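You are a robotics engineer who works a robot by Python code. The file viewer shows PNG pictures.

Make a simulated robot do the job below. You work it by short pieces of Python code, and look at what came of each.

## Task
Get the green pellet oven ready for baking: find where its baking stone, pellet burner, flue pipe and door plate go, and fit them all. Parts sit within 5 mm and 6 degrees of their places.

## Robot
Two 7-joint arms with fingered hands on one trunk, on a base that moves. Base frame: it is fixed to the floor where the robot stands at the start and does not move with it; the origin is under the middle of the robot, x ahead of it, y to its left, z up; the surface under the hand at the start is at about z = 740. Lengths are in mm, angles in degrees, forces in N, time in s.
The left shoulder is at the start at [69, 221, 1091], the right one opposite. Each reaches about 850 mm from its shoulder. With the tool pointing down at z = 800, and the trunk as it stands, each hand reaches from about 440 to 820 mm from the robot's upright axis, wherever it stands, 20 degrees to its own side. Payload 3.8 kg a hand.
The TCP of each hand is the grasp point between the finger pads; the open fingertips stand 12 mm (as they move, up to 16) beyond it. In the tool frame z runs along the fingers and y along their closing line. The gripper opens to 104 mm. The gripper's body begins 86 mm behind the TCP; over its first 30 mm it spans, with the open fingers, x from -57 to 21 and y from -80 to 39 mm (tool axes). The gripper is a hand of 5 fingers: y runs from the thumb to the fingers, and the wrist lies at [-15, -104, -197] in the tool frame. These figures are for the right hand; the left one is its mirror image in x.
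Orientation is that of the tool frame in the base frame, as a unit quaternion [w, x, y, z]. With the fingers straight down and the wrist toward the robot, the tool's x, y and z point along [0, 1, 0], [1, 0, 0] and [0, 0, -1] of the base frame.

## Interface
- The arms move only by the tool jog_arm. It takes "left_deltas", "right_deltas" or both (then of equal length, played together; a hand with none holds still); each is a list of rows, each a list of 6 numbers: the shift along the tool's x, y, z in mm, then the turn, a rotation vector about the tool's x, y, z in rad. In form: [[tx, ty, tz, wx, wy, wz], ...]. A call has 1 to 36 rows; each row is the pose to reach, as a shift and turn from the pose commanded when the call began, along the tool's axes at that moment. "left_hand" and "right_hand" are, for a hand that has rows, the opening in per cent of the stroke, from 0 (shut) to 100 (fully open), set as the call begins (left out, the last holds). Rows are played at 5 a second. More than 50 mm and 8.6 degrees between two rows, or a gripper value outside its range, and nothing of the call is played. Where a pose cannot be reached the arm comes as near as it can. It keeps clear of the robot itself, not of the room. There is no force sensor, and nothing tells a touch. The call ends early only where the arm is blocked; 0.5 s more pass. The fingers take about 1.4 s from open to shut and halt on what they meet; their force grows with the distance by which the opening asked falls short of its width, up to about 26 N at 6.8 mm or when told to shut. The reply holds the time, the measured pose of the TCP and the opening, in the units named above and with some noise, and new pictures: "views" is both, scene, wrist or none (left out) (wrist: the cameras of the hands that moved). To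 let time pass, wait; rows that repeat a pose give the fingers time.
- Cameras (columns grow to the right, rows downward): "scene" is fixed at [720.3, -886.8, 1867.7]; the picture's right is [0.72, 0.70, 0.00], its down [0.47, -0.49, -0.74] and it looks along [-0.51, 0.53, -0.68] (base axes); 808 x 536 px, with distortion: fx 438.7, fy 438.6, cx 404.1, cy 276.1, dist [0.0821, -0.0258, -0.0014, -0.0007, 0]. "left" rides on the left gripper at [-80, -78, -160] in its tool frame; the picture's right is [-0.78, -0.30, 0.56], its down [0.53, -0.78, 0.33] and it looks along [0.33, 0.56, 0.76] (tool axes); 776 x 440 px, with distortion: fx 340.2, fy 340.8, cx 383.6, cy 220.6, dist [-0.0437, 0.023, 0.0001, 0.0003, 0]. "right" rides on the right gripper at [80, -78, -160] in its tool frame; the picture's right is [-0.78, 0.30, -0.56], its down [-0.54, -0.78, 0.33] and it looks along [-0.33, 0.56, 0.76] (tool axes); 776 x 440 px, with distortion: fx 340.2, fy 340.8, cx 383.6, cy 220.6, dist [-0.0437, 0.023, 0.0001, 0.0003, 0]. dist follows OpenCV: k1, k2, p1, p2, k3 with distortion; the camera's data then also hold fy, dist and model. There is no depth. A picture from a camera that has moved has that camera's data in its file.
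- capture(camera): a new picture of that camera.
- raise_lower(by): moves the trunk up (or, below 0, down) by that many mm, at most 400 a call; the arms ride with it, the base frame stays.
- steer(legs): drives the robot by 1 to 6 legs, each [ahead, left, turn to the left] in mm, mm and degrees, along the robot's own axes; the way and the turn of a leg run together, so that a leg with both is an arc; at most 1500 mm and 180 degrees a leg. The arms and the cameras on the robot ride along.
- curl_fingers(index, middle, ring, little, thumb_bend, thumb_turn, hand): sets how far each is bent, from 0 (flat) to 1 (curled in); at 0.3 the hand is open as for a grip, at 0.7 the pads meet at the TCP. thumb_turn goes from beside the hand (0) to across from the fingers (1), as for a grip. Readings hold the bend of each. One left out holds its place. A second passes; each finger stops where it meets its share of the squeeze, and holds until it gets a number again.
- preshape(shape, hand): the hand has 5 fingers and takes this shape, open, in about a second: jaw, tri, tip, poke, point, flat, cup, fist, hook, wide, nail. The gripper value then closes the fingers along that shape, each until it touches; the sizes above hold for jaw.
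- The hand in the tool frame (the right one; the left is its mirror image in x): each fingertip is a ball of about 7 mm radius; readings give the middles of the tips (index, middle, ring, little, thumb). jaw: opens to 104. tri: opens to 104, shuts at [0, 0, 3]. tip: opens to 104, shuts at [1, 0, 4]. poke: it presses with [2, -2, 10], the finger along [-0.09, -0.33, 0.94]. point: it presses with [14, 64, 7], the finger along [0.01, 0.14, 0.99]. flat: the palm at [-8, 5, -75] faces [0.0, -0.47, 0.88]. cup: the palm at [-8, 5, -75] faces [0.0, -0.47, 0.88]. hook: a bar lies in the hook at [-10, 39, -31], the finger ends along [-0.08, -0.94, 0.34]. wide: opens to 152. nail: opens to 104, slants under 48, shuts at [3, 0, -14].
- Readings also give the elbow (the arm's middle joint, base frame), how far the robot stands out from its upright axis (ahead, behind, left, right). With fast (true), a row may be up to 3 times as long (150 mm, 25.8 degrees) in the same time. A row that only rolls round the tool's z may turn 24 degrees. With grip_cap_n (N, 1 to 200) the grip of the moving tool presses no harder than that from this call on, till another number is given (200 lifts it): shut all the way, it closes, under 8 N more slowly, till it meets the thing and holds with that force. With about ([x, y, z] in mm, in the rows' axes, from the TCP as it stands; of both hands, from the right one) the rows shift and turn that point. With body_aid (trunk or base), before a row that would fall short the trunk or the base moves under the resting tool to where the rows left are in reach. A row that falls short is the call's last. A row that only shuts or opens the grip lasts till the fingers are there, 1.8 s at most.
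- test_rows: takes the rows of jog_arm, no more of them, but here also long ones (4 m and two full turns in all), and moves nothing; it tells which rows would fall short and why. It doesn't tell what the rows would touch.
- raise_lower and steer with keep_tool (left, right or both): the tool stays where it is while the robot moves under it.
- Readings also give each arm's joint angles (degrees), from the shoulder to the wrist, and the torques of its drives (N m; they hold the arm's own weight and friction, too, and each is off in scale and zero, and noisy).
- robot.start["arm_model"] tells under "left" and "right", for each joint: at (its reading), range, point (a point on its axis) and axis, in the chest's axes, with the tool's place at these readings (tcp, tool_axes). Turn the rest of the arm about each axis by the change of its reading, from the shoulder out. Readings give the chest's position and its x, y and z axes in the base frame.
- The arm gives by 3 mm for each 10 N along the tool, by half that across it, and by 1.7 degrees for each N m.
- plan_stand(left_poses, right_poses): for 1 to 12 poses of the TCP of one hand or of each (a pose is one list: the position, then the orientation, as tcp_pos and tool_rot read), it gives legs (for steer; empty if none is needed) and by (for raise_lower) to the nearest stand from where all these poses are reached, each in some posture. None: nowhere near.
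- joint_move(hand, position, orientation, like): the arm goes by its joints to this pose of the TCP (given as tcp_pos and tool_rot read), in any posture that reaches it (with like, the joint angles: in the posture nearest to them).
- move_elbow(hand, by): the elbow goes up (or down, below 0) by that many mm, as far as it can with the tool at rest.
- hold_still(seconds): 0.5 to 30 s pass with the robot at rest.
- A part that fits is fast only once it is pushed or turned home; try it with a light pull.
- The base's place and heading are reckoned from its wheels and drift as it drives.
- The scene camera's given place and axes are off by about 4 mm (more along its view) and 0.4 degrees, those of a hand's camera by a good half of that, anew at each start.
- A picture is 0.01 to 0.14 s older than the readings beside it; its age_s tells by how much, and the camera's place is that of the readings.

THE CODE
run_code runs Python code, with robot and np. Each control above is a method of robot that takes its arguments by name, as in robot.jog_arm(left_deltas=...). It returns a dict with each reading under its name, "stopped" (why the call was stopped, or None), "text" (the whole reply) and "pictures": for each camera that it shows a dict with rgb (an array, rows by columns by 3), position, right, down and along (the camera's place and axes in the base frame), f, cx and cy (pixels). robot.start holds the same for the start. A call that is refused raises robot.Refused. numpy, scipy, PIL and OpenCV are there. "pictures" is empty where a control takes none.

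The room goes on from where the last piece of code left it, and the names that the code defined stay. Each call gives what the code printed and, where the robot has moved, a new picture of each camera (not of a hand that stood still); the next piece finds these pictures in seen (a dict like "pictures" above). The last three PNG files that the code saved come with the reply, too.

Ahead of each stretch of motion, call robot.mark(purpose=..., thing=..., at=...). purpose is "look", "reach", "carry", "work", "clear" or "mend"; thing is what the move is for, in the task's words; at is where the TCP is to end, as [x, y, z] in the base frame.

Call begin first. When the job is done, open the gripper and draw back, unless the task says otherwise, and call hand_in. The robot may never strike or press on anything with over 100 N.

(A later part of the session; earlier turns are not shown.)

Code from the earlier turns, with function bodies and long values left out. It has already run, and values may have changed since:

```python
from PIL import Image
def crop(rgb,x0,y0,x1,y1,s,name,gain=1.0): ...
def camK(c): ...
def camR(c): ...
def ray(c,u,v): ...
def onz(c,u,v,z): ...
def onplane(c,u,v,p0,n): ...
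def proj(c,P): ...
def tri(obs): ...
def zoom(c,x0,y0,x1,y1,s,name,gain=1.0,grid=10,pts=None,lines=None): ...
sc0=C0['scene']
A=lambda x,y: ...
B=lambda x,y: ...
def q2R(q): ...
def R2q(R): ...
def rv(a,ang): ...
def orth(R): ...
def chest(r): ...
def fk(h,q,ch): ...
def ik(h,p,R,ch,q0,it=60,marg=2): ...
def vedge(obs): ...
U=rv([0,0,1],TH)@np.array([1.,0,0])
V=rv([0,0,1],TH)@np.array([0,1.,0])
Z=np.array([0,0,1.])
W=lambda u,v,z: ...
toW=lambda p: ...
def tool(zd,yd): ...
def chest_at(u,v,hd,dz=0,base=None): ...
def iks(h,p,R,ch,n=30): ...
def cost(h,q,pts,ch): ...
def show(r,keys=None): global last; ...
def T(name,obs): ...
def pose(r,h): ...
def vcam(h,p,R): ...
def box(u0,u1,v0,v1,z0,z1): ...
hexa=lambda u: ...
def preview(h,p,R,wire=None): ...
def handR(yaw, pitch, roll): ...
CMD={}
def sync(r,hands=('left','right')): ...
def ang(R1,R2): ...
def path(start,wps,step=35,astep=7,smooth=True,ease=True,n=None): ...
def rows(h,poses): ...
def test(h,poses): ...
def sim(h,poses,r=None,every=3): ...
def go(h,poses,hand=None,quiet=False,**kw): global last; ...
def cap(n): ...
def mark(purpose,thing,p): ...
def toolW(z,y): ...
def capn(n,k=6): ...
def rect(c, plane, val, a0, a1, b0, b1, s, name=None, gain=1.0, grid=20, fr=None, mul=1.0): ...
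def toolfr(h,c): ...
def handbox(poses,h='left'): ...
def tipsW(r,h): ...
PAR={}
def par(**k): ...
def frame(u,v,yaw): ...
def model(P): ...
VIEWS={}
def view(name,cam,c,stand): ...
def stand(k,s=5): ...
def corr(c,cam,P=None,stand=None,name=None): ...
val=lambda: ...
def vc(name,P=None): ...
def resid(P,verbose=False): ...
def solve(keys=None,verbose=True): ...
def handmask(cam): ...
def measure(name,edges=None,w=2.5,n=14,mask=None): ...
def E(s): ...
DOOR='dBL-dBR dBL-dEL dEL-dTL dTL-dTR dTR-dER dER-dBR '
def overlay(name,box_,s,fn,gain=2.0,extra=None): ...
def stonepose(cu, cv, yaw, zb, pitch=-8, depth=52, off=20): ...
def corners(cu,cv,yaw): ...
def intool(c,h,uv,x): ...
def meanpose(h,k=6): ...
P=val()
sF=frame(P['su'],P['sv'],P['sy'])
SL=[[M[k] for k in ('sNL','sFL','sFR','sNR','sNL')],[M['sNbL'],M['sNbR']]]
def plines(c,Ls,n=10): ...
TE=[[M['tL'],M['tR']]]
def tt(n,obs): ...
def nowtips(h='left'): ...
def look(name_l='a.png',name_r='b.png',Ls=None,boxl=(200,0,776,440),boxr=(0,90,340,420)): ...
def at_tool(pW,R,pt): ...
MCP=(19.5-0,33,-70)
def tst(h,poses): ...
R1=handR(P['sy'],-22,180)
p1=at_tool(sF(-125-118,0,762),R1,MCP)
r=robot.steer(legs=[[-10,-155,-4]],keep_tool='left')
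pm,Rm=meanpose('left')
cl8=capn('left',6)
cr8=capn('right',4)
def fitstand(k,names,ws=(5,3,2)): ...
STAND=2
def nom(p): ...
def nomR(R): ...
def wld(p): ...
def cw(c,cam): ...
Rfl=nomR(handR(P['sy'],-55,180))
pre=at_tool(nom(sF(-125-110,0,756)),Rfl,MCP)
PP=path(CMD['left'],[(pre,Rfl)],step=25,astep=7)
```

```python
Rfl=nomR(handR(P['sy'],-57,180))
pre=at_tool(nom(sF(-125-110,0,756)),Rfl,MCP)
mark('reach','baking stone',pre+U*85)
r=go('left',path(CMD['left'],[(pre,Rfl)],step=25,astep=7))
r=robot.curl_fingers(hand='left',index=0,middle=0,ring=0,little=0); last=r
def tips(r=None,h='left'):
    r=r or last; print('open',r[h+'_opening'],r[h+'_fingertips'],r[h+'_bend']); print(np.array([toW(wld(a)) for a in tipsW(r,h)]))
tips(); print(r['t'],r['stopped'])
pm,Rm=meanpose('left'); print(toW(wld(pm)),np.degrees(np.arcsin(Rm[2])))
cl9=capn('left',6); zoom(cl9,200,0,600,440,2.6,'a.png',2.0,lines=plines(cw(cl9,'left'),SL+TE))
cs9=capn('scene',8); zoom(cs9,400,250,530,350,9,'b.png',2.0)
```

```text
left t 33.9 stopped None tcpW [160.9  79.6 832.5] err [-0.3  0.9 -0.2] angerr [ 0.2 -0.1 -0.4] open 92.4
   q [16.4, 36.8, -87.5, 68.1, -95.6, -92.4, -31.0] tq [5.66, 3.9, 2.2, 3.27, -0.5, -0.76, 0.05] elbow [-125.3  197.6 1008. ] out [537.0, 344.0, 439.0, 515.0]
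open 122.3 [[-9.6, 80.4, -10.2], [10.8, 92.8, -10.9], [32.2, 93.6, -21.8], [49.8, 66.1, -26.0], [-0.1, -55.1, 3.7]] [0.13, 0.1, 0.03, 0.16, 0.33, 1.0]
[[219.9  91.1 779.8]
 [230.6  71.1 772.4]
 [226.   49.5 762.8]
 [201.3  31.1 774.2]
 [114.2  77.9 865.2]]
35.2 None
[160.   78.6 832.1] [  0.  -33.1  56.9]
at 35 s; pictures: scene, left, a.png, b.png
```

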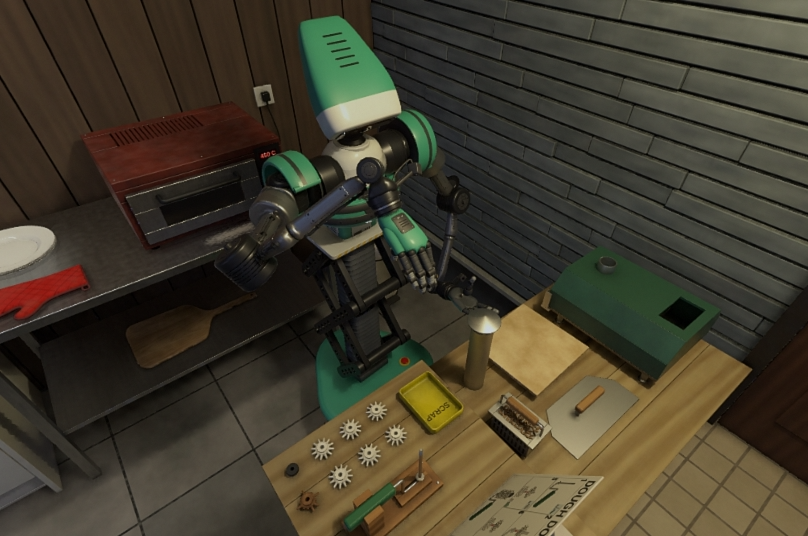

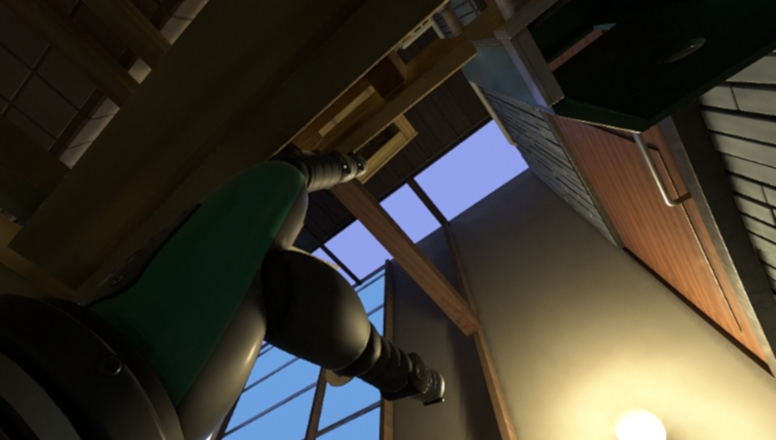

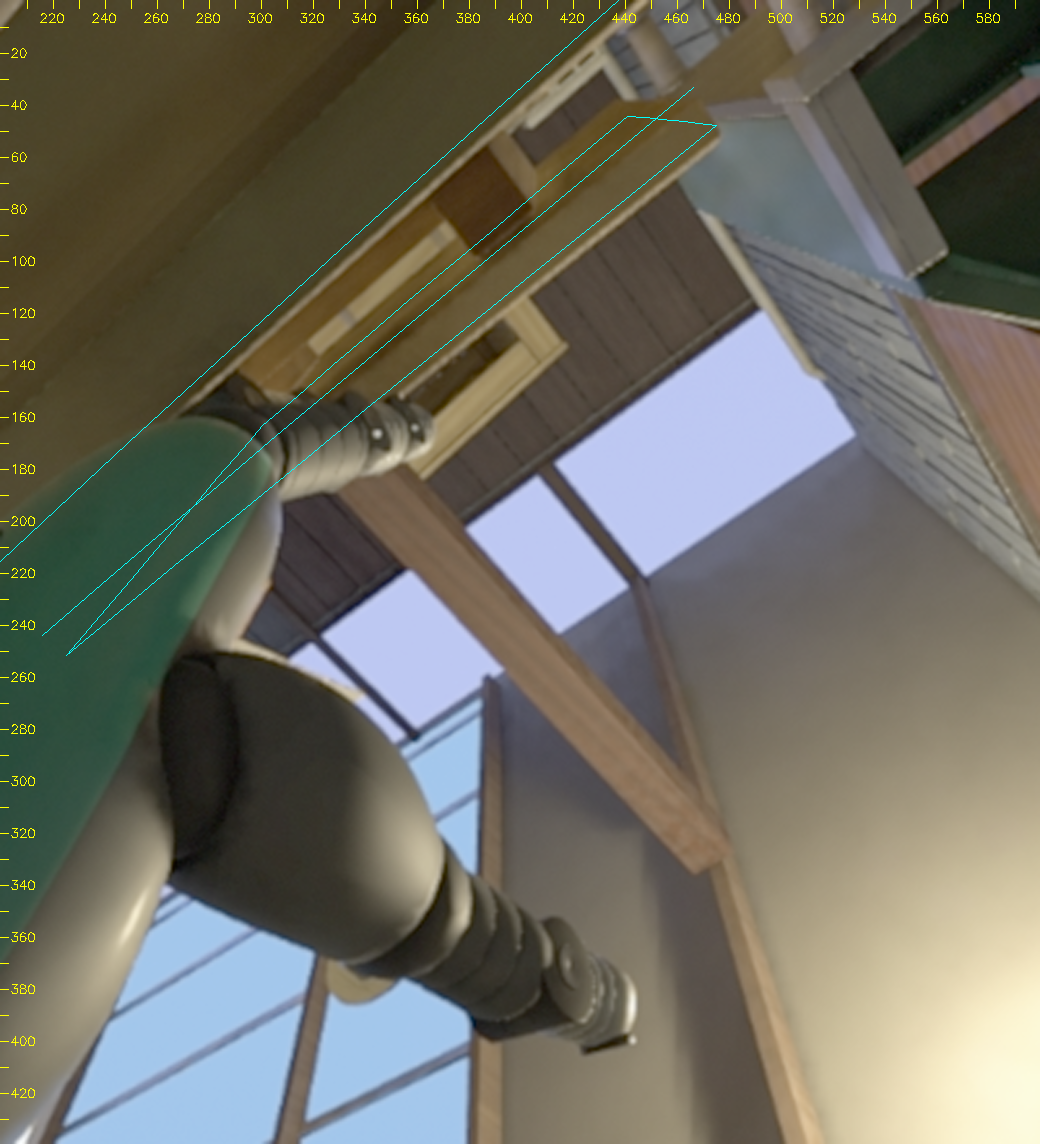

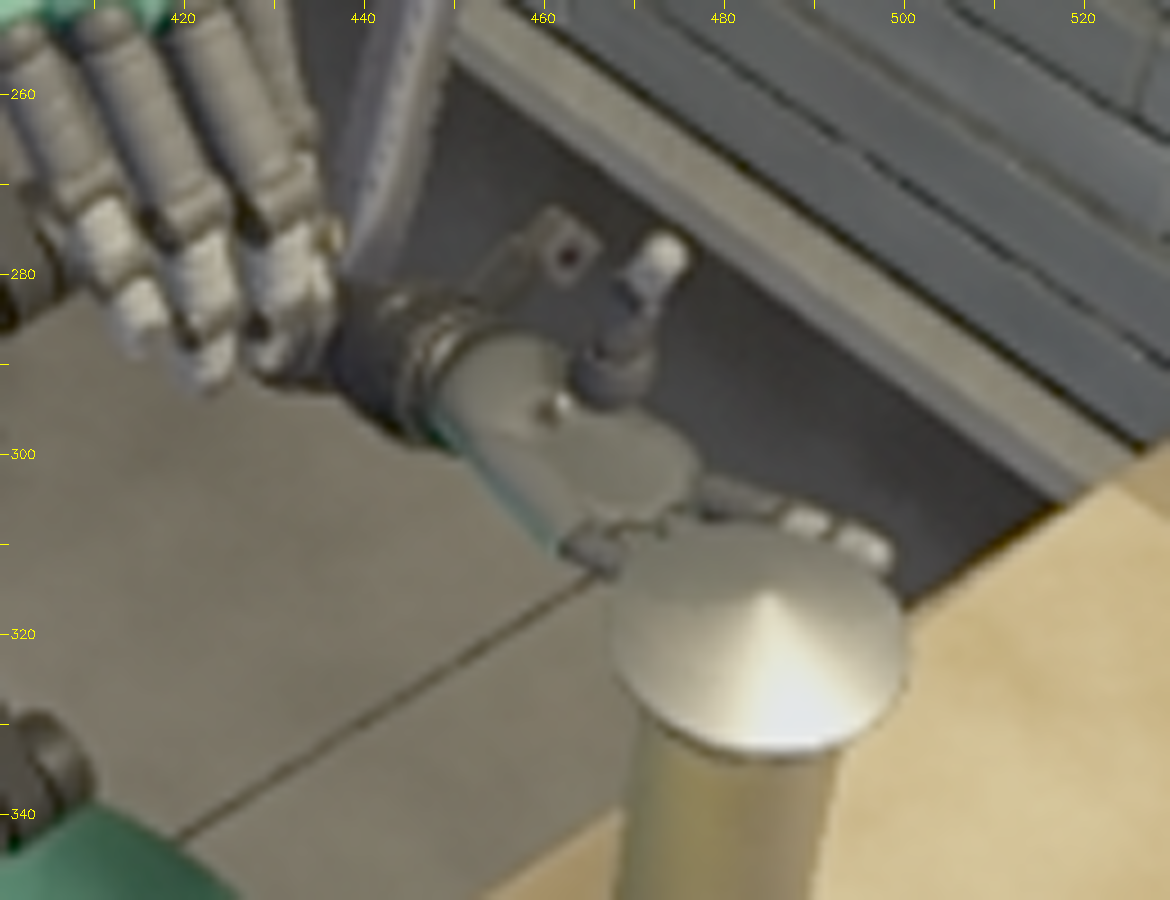

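```python
rr=nowtips(); print(np.array([toW(wld(a)) for a in rr['left fingertips at the last pose, as now bent (base frame)']]))
print(last['text'])
view('l9','left',cl9,2); VIEWS['l9']['pts']=[('sNL',476.5,51.5),('sNbL',467,37)]
VIEWS['l9']['edges']=E('sNL-sNR-.02-.4 tL-tR giBR-giTR')
for w in (5,3,2):
    measure('l9',w=w); solve(verbose=False)
P=val(); print({k:round(P[k],1) for k in 'su sv sy sz st zt tu ou ov oy zf wi gi bar lf gf zl'.split()})
print({k:round(v,2) for k,v in P.items() if k.startswith('l9') or k.startswith('left') or k.startswith('st2')})
overlay('l9',(240,0,600,220),4,'a.png',extra=E('sNbL-sNbR'))
```

```text
every row is in reach
left fingertips at the last pose, as now bent (base frame): [[233.0, 61.0, 780.0], [241.0, 40.0, 772.0], [234.0, 19.0, 763.0], [207.0, 4.0, 774.0], [126.0, 61.0, 865.0]]
[[220.6  90.  780. ]
 [231.3  70.2 772. ]
 [227.   48.4 763. ]
 [202.2  30.1 774. ]
 [114.5  76.2 865. ]]
t: 35.2
left_tcp_pos: [169.9, 58.5, 832.1]
left_tool_rot: [-0.645, 0.19, -0.211, 0.71]
left_opening: 122.3
left_shape: fingers
left_bend: [0.13, 0.1, 0.03, 0.16, 0.33, 1.0]
left_fingertips: [[-9.6, 80.4, -10.2], [10.8, 92.8, -10.9], [32.2, 93.6, -21.8], [49.8, 66.1, -26.0], [-0.1, -55.1, 3.7]]
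left_joint angles: [16.4, 36.7, -87.5, 68.0, -95.6, -92.3, -31.0]
left_joint torques: [5.5, 4.24, 2.11, 3.49, -0.54, -0.82, 0.01]
left_elbow: [-99.2, 211.9, 1008.0]
right_tcp_pos: [241.7, -368.2, 1247.4]
right_tool_rot: [0.0, 0.73, 0.683, -0.002]
right_opening: 103.6
right_shape: jaw
right_bend: [0.3, 0.3, 0.3, 0.3, 0.3, 0.97]
right_fingertips: [[5.9, 57.8, 2.9], [-11.1, 59.4, 3.4], [-28.5, 58.2, -0.7], [-42.7, 56.9, -18.7], [-0.7, -58.8, 1.7]]
right_joint angles: [90.5, 52.2, -52.6, 114.6, -109.3, 103.2, -127.6]
right_joint torques: [17.25, -0.07, 6.76, -0.09, -0.3, -0.54, -0.14]
right_elbow: [-14.5, -605.6, 1259.8]
trunk travel left (down, up): [-325.0, 132.0]
robot x, y, heading: [-208.0, -151.5, -4.3]
stands out: [537.0, 344.0, 438.0, 515.0]
chest position: [-223.0, -152.2, 1252.2]
chest axes: [[0.9966, -0.0674, -0.0474], [0.0675, 0.9977, 0.0], [0.0473, -0.0032, 0.9989]]
{'su': 382.0, 'sv': 67.8, 'sy': 2.2, 'sz': 776.1, 'st': 10.7, 'zt': 739.1, 'tu': 231.7, 'ou': 312.4, 'ov': 377.2, 'oy': -0.5, 'zf': 797.4, 'wi': 134.9, 'gi': 136.0, 'bar': 253.5, 'lf': 12.6, 'gf': 8.8, 'zl': 790.6}
{'left_t0': 0.48, 'left_r0': 0.18, 'left_t1': 1.47, 'left_r1': -0.11, 'left_t2': 0.87, 'left_r2': -0.17, 'st2_x': -1.1, 'st2_y': 0.47, 'st2_h': 0.07, 'l9_t0': -0.43, 'l9_r0': 0.08, 'l9_t1': -0.46, 'l9_r1': -0.1, 'l9_t2': -0.01, 'l9_r2': 0.01}
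at 35 s; pictures: scene, a.png
```

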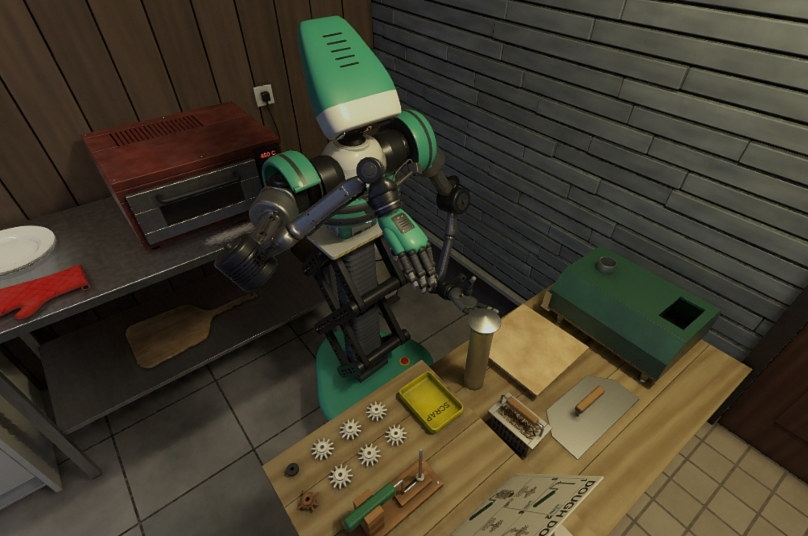

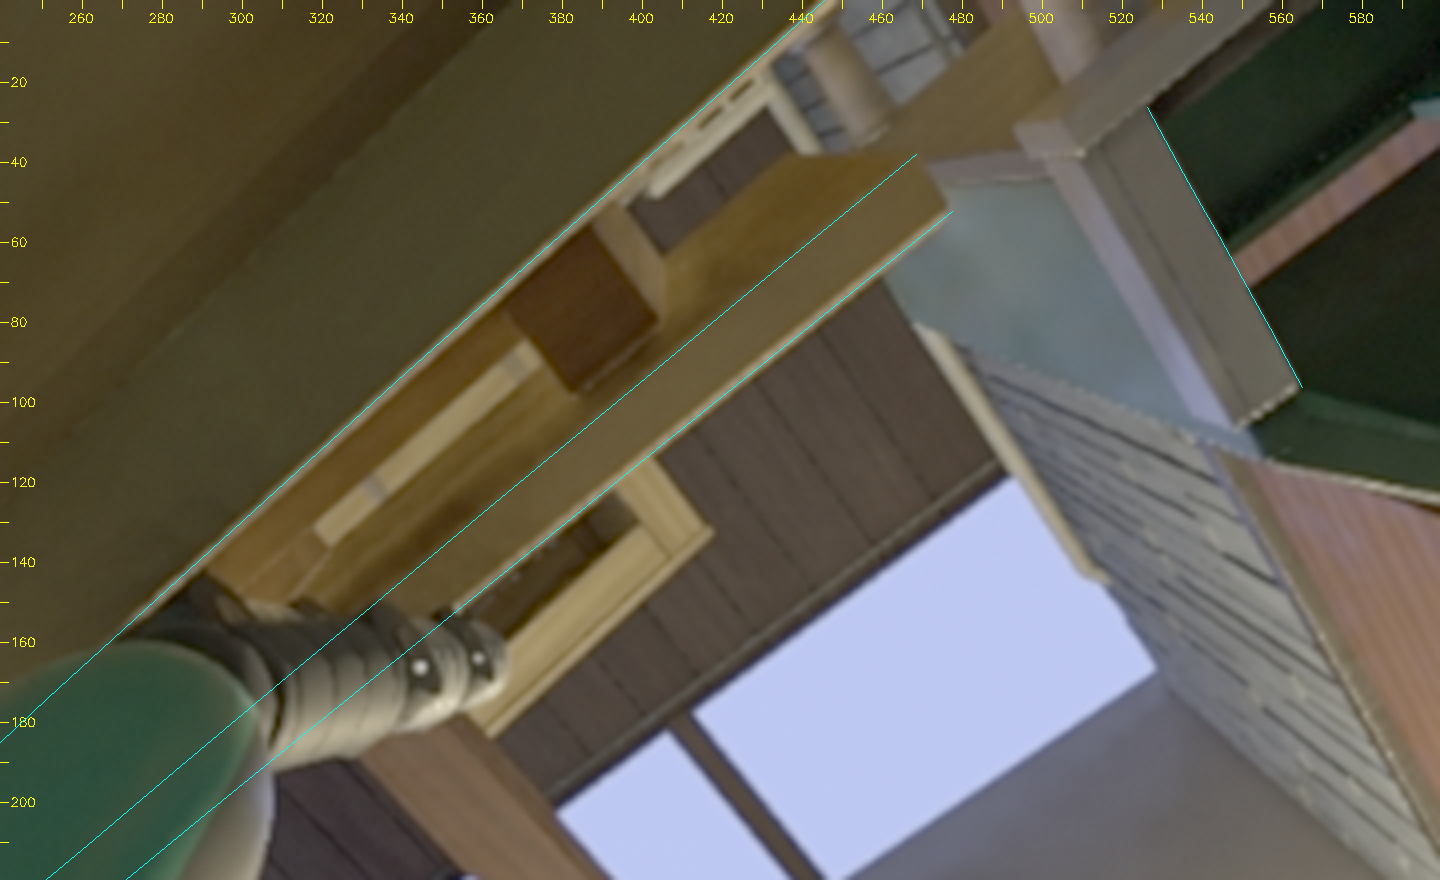

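```python
r=robot.curl_fingers(hand='left',index=0,middle=0,ring=0,little=0); last=r
tips(); print(r['t'],r['stopped'])
cl9b=capn('left',6); zoom(cl9b,240,60,440,220,6,'a.png',2.0,lines=plines(cw(cl9b,'left'),[[model(val())[k] for k in ('sNbL','sNbR')],[model(val())[k] for k in ('tL','tR')]],30))
rr=nowtips()
```

```text
open 129.8 [[-10.7, 87.9, -15.8], [11.1, 106.3, -20.2], [32.9, 98.0, -24.0], [52.3, 72.6, -33.0], [-0.1, -55.1, 3.7]] [0.06, 0.0, 0.0, 0.03, 0.32, 1.0]
[[224.6  93.1 771.1]
 [238.3  71.7 757.4]
 [230.   49.7 758.6]
 [204.4  29.4 764.9]
 [115.7  78.7 865.3]]
36.5 None
every row is in reach
left fingertips at the last pose, as now bent (base frame): [[236.0, 62.0, 771.0], [247.0, 39.0, 758.0], [236.0, 18.0, 759.0], [208.0, 2.0, 765.0], [126.0, 61.0, 865.0]]
at 36 s; pictures: scene, left, a.png
```

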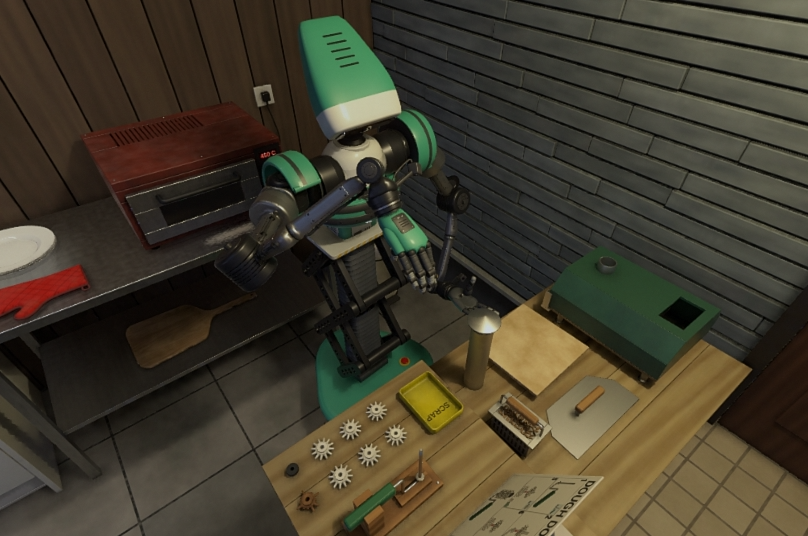

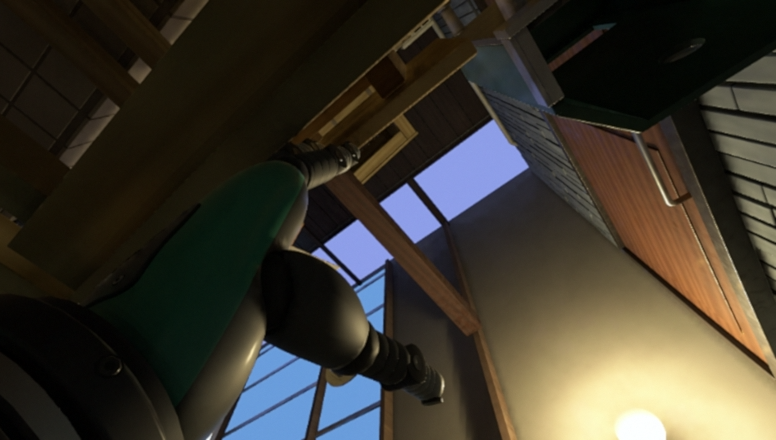

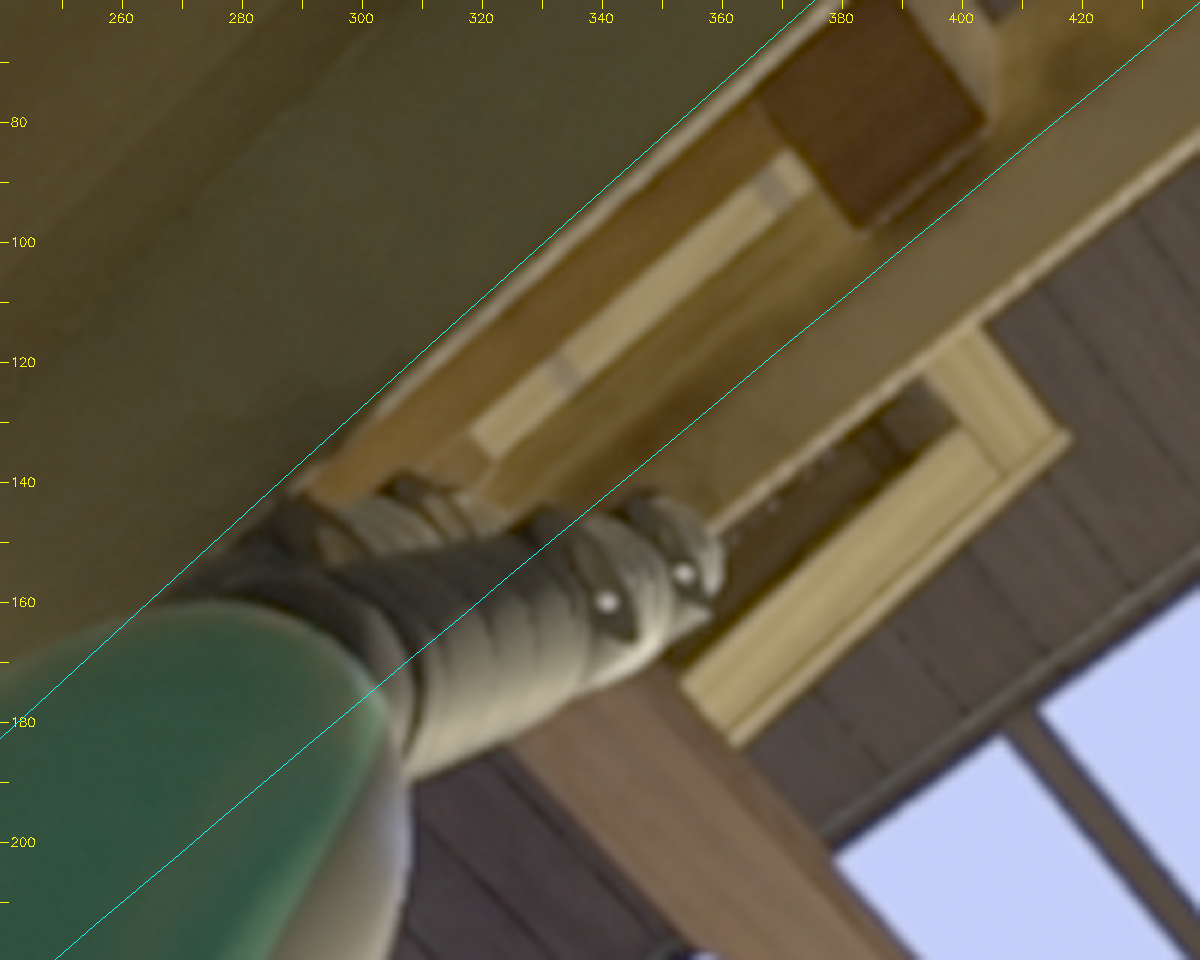

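```python
r=robot.curl_fingers(hand='left',index=0,little=0); last=r
tips(); print(r['t'],r['stopped'])
pm,Rm=meanpose('left'); print(toW(wld(pm)),np.degrees(np.arcsin(Rm[2])))
cl9b=capn('left',6)
# side view: plane V = const through index and middle finger
a=rect(cw(cl9b,'left'),'v',92,100,280,725,800,7,None,2.2,grid=10); b=rect(cw(cl9b,'left'),'v',72,100,280,725,800,7,None,2.2,grid=10)
Image.fromarray(np.vstack([a,b])).save('a.png'); print(toW(cw(cl9b,'left')['position']))
```

```text
open 138.6 [[-11.1, 96.0, -23.1], [11.1, 106.3, -20.2], [32.9, 98.0, -24.0], [54.2, 77.6, -39.7], [-0.1, -55.1, 3.7]] [0.0, 0.0, 0.0, 0.0, 0.32, 1.0]
[[227.4  93.6 760.5]
 [238.3  71.7 757.3]
 [230.   49.7 758.5]
 [205.   27.5 756.4]
 [115.7  78.7 865.2]]
37.5 None
[161.4  79.5 832.1] [  0.  -33.1  56.9]
[  5.9 153.8 743.1]
at 38 s; pictures: scene, left, a.png
```

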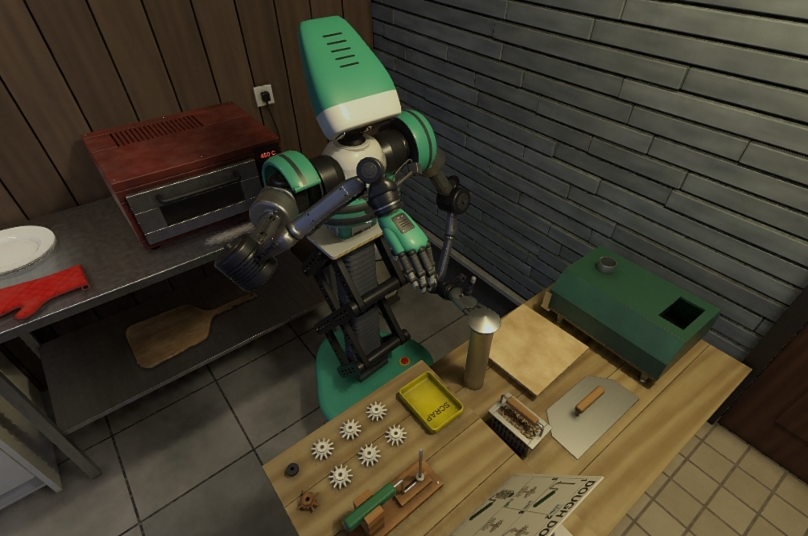

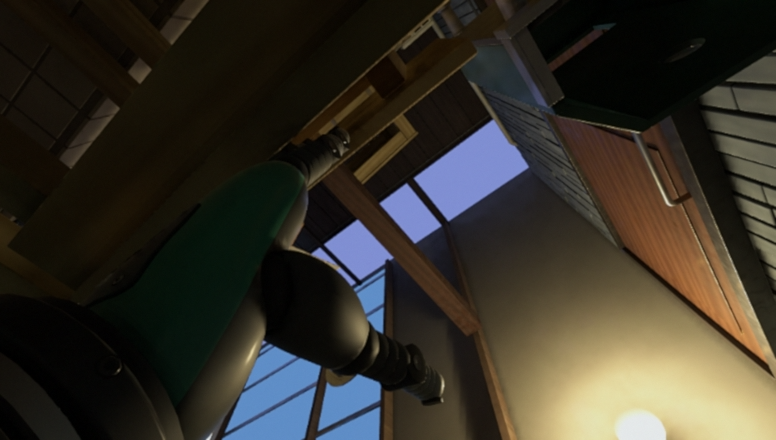

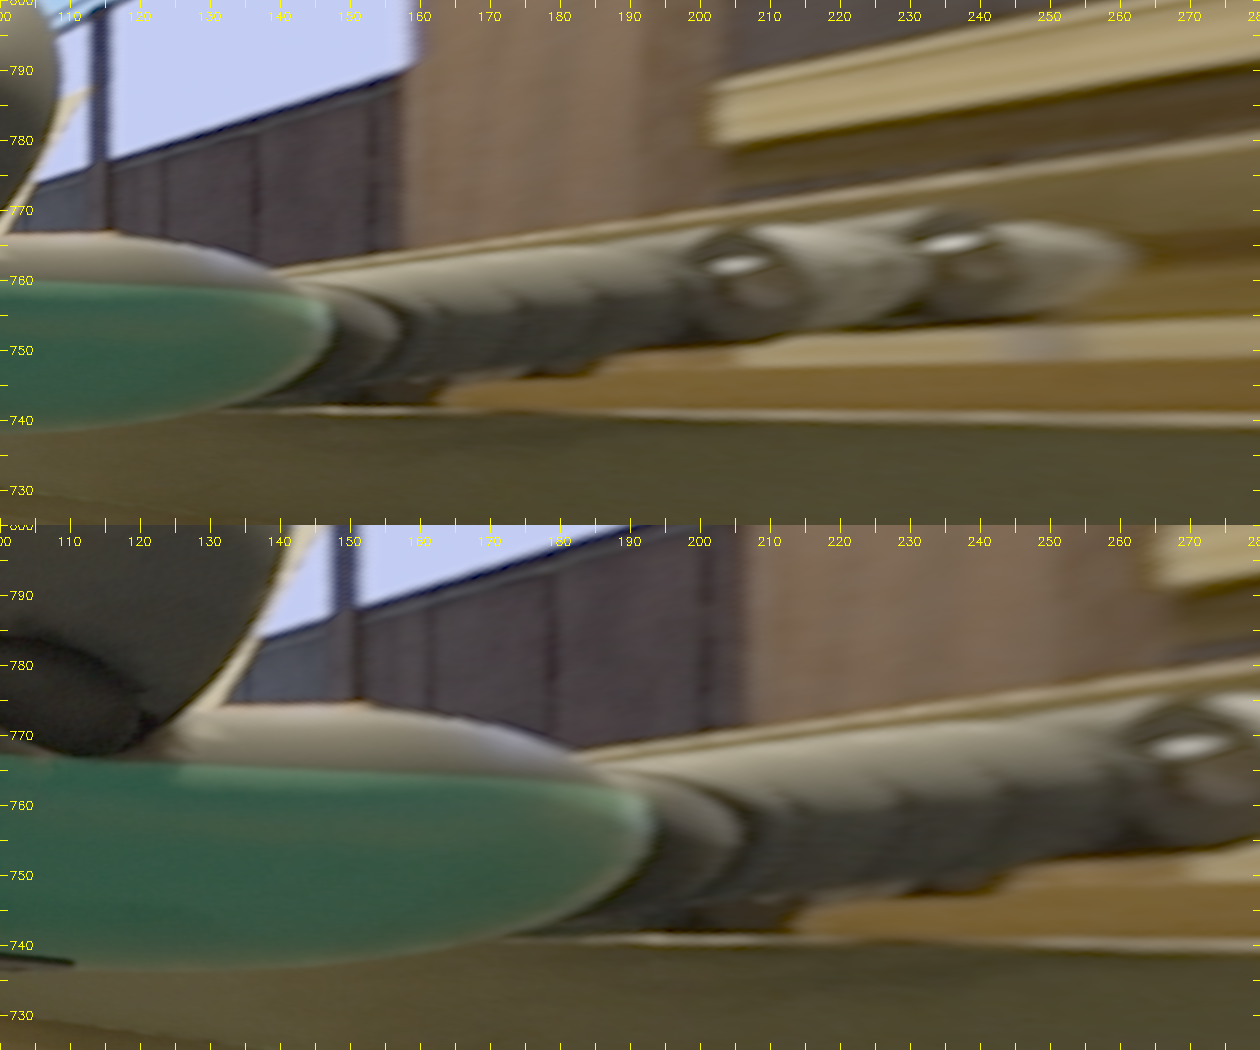

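```python
P=val(); sF=frame(P['su'],P['sv'],P['sy']); oF=frame(P['ou'],P['ov'],P['oy'])
def sl():
    M=model(val()); return [[M[k] for k in ('sNL','sFL','sFR','sNR','sNL')],[M['sNbL'],M['sNbR']],[M['tL'],M['tR']]]
sU=nomR(rv(Z,P['sy']))@U; sV=np.cross(Z,sU)
K=np.array([11,33,-72.]); pm,Rm=meanpose('left')
k0=pm+Rm@K; print('knuckle',toW(wld(k0)))
dCMD=CMD['left'][0]-pm; print(dCMD)
R2=rv(sU,-4)@rv(sV,3.5)@CMD['left'][1]
def kp(adv,dz=0.6): return at_tool(k0+dCMD+sU*adv+Z*dz,R2,K)
r=go('left',[(kp(3),R2)]+path((kp(3),R2),[(kp(40),R2)],step=7.5))
tips()
pm,Rm=meanpose('left'); print(toW(wld(pm+Rm@K)),np.degrees(np.arcsin(Rm[2])))
c=capn('left',6); zoom(c,240,40,520,240,5,'a.png',2.0,lines=plines(cw(c,'left'),sl(),40))
c=capn('right',3); zoom(c,0,0,330,360,2.5,'b.png',1.5,lines=plines(cw(c,'right'),sl(),20))
```

```text
knuckle [150.2  68.1 753.8]
[-1.5 -0.   0.6]
left t 39.6 stopped None tcpW [206.2  86.  830.3] err [ 0.7  0.2 -1.2] angerr [-0.   0.1  0. ] open 139.0
   q [19.4, 36.4, -85.4, 68.1, -91.8, -85.4, -27.4] tq [6.4, 3.52, 2.53, 3.5, -0.54, -0.89, -0.01] elbow [-109.7  197.6 1010.4] out [537.0, 344.0, 438.0, 515.0]
open 139.0 [[-11.1, 96.0, -23.1], [11.3, 107.3, -20.4], [32.9, 98.0, -24.0], [54.2, 77.6, -39.7], [-0.1, -55.1, 3.7]] [0.0, 0.0, 0.0, 0.0, 0.32, 1.0]
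[[268.1  94.8 754. ]
 [279.6  72.6 751. ]
 [270.8  50.8 755.1]
 [245.9  28.6 756.2]
 [162.9  87.6 866. ]]
[190.7  68.8 753.8] [  4.2 -36.5  53.1]
at 40 s; pictures: scene, left, a.png, b.png
```

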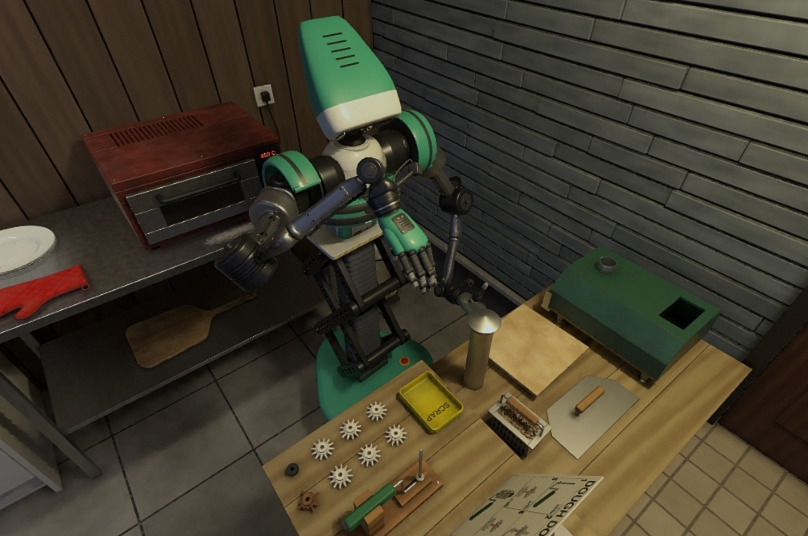

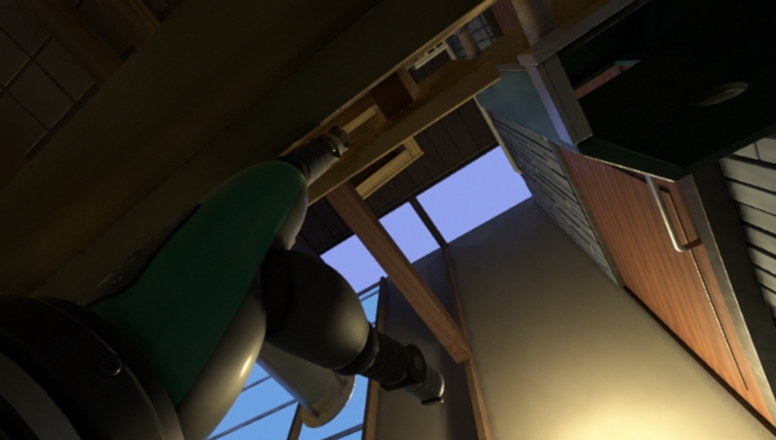

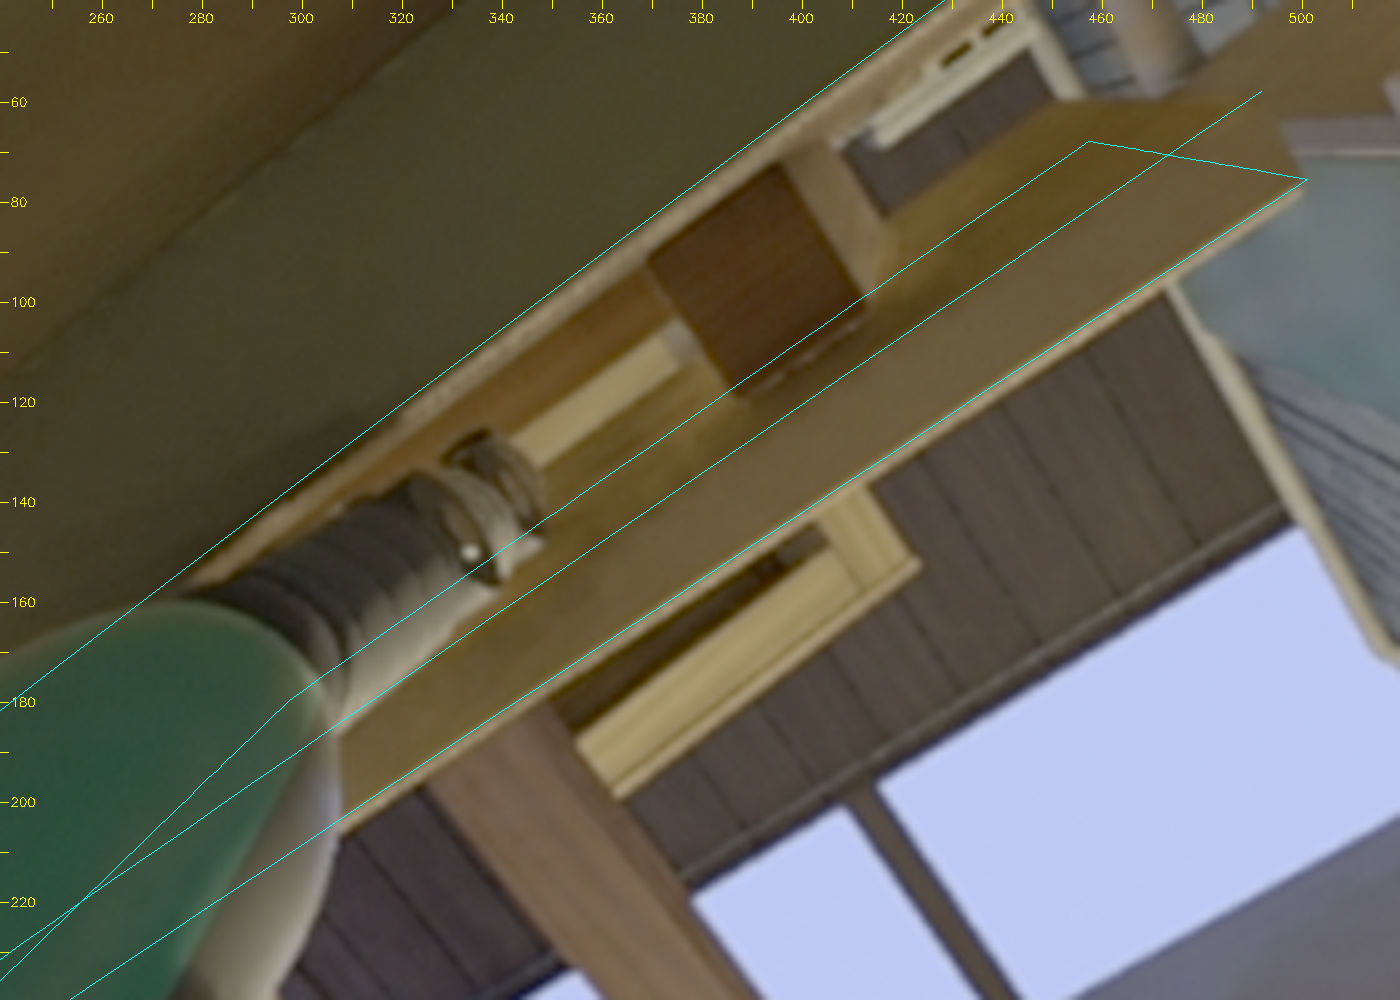

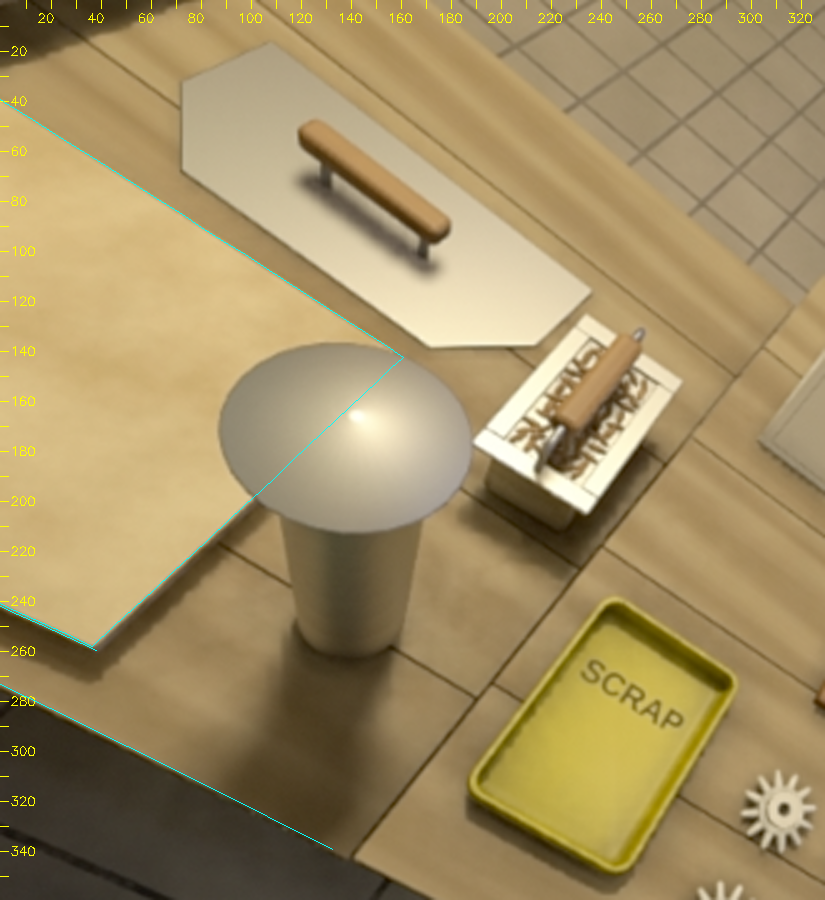

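```python
r=go('left',path(CMD['left'],[(kp(86,1.8),R2)],step=7.5))
tips()
pm,Rm=meanpose('left'); print(toW(wld(pm+Rm@K)),np.degrees(np.arcsin(Rm[2])))
c=capn('left',6); zoom(c,240,0,600,260,4,'a.png',2.0,lines=plines(cw(c,'left'),sl(),40))
c=capn('right',3); zoom(c,0,0,330,360,2.5,'b.png',1.5,lines=plines(cw(c,'right'),sl(),20))
```

```text
left t 41.7 stopped None tcpW [251.2  88.  831.8] err [-0.3  0.5 -0.9] angerr [ 0.3  0.3 -0.4] open 139.1
   q [23.2, 33.0, -84.0, 61.8, -91.1, -80.8, -24.9] tq [9.45, 3.92, 3.65, 3.59, -0.6, -1.27, 0.08] elbow [ -88.3  182.2 1007.8] out [537.0, 344.0, 423.0, 515.0]
open 139.1 [[-12.3, 97.0, -25.8], [11.0, 108.8, -22.5], [33.2, 97.5, -22.8], [54.0, 75.8, -36.4], [-0.1, -55.1, 3.7]] [0.0, 0.0, 0.0, 0.0, 0.32, 1.0]
[[311.9  97.9 752.4]
 [324.1  74.7 749.5]
 [315.6  52.7 757.4]
 [290.7  31.3 760.9]
 [208.   89.8 867.7]]
[234.5  70.7 753.6] [  3.9 -36.8  52.9]
at 42 s; pictures: scene, left, a.png, b.png
```

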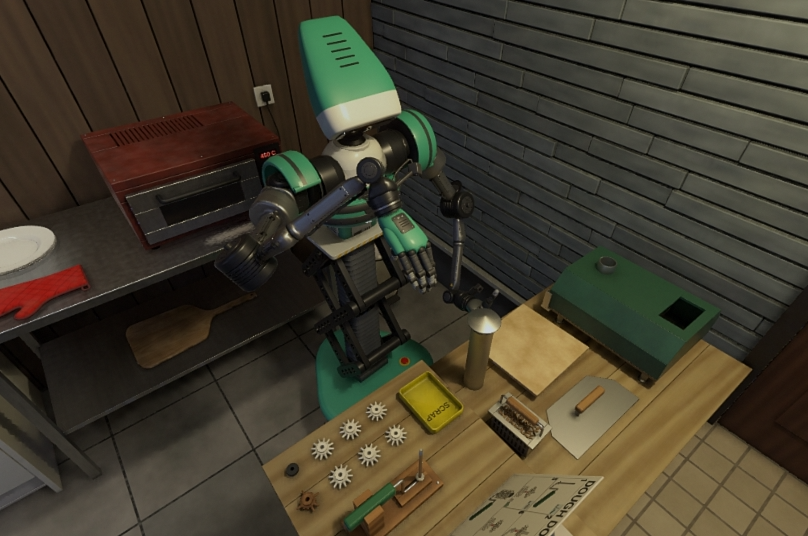

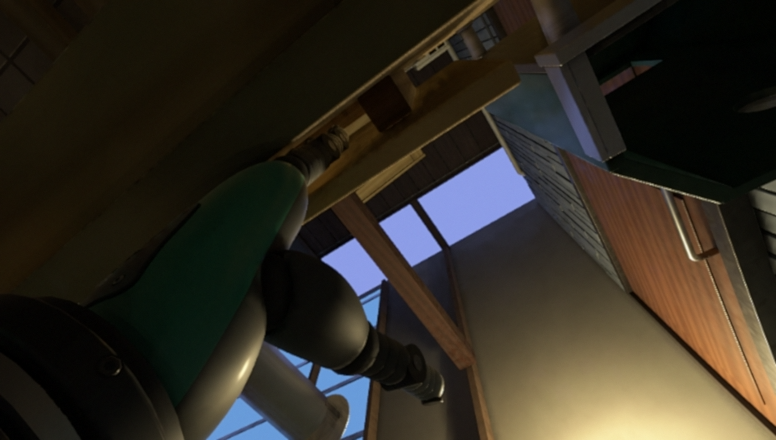

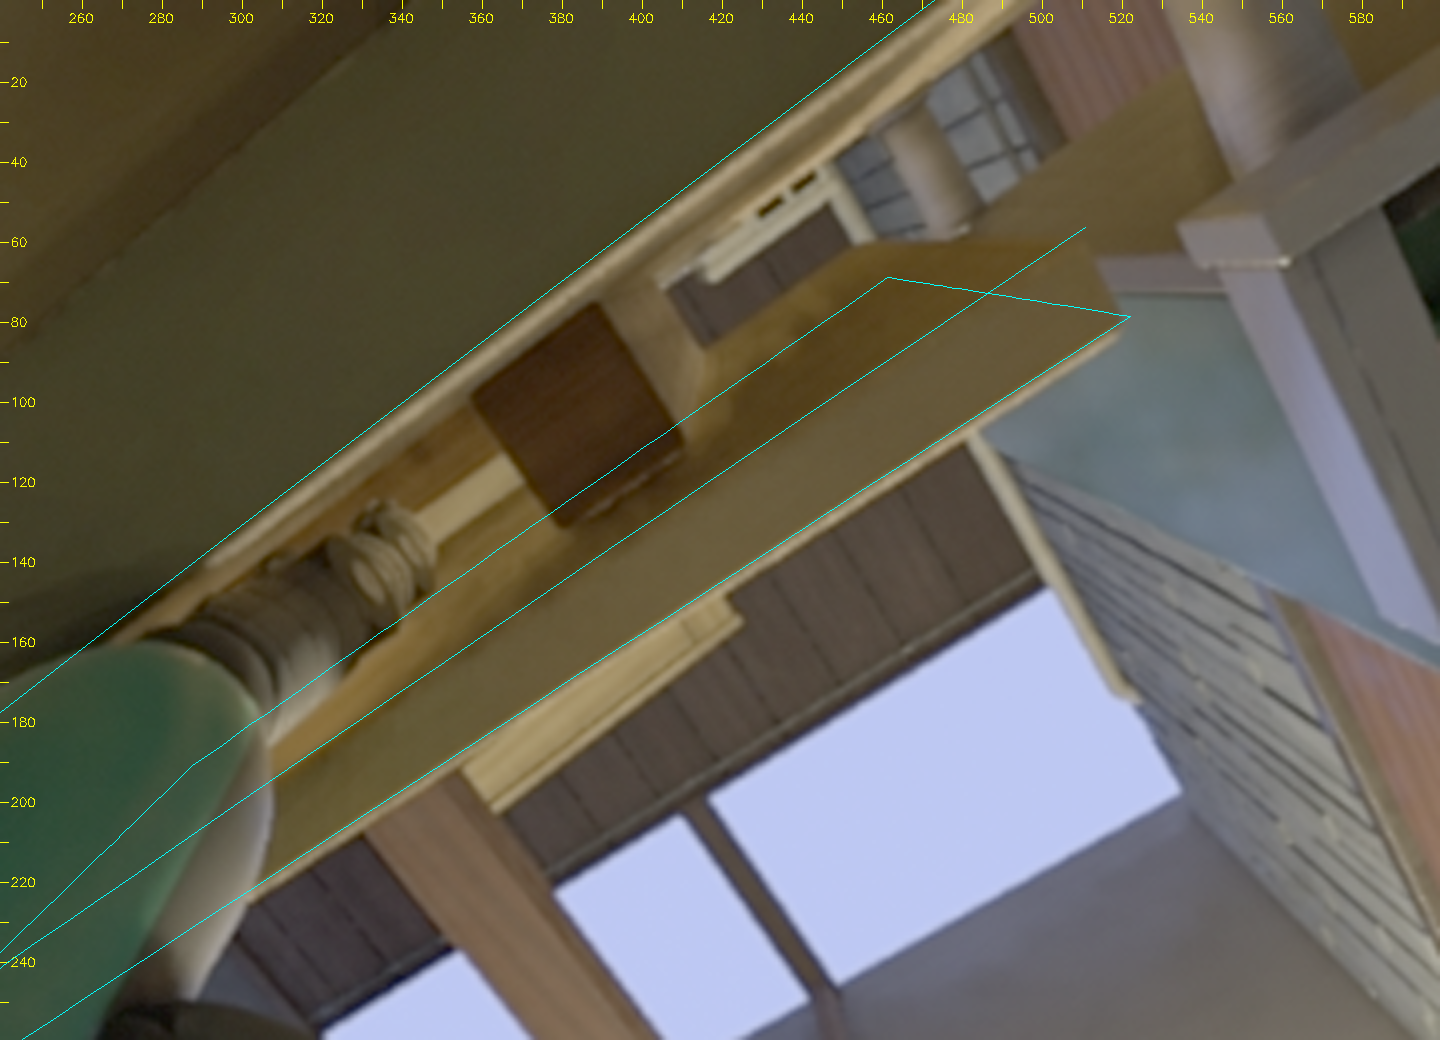

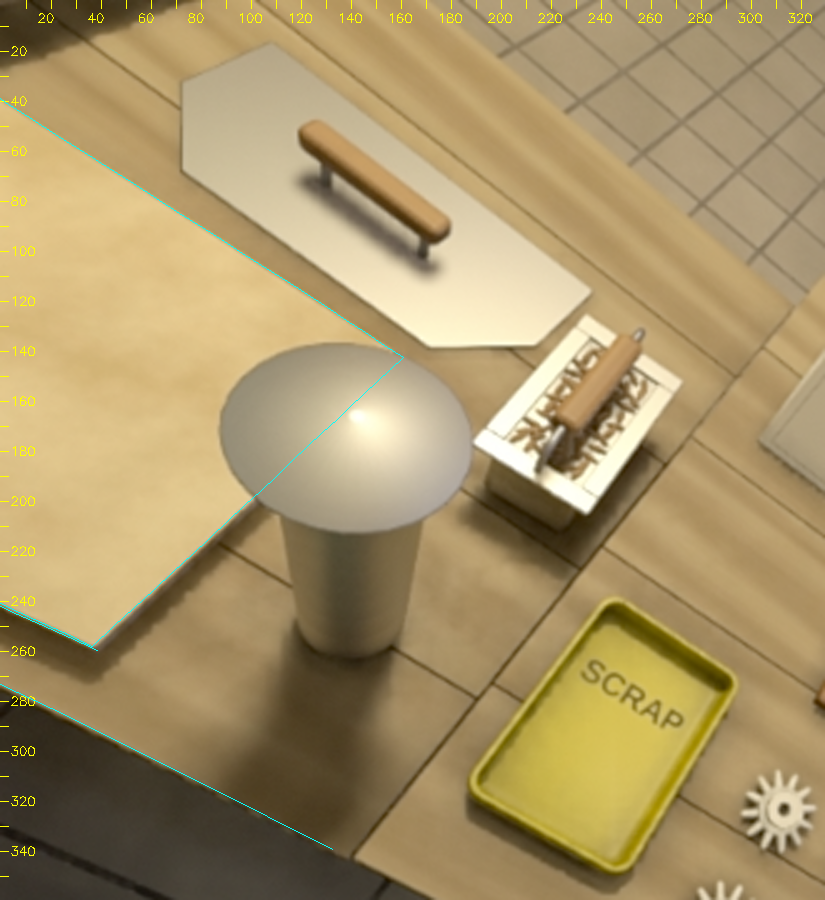

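```python
r=go('left',path(CMD['left'],[(kp(95,4.2),R2)],n=2))
tips()
if not r['stopped']:
    mark('carry','baking stone',W(190,398,812))
    R3=nomR(handR(P['sy'],-15,180))
    TP=np.array([11,58,2.])
    p3=at_tool(nom(sF(-125+62,6,794)),R3,TP)
    pa=CMD['left'][0]+Z*9
    PP=[(pa,R2)]+path((pa,R2),[(p3,R3)],n=8)
    for p,R in PP: print(toW(wld(p+R@K)),'flat tip',toW(wld(p+R@np.array([11,106,-20]))),'open tip',toW(wld(p+R@TP)))
    print(tst('left',PP))
```

```text
left t 42.7 stopped None tcpW [260.9  87.5 831.6] err [ 0.3 -0.4 -3.5] angerr [ 0.4  0.7 -0.5] open 141.3
   q [24.0, 32.9, -83.8, 61.6, -90.9, -79.5, -24.9] tq [11.21, 3.98, 4.84, 4.13, -0.68, -1.63, 0.22] elbow [ -87.1  182.8 1009.9] out [542.0, 344.0, 423.0, 515.0]
open 141.3 [[-12.0, 97.9, -26.4], [11.2, 102.5, -15.9], [34.4, 98.7, -25.3], [53.1, 76.3, -36.8], [-0.1, -55.1, 3.7]] [0.0, 0.02, 0.0, 0.0, 0.32, 1.0]
[[321.5  96.9 750.8]
 [332.2  74.4 757.9]
 [324.2  50.7 754.1]
 [300.   31.6 759.7]
 [217.9  89.2 867.7]]
[243.6  71.5 767.5] flat tip [333.2  74.9 765.9] open tip [307.6  77.1 812. ]
[242.9  71.3 768.8] flat tip [332.3  74.5 762.6] open tip [309.   76.6 810. ]
[241.6  70.8 771.9] flat tip [329.9  73.7 756.7] open tip [311.6  75.7 806.2]
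[240.6  70.3 775.7] flat tip [327.   73.1 751.7] open tip [313.8  74.8 802.8]
[240.   69.9 780.3] flat tip [323.4  72.5 747.7] open tip [315.5  73.9 799.9]
[239.7  69.4 785.6] flat tip [319.5  72.  744.7] open tip [316.9  73.1 797.5]
[240.   68.9 791.5] flat tip [315.2  71.5 742.8] open tip [317.9  72.3 795.5]
[240.6  68.5 796.6] flat tip [311.6  71.2 742.1] open tip [318.6  71.6 794.4]
[241.   68.4 799. ] flat tip [310.   71.  741.9] open tip [318.8  71.4 794. ]
every row is in reach
at 43 s; pictures: scene, left
```

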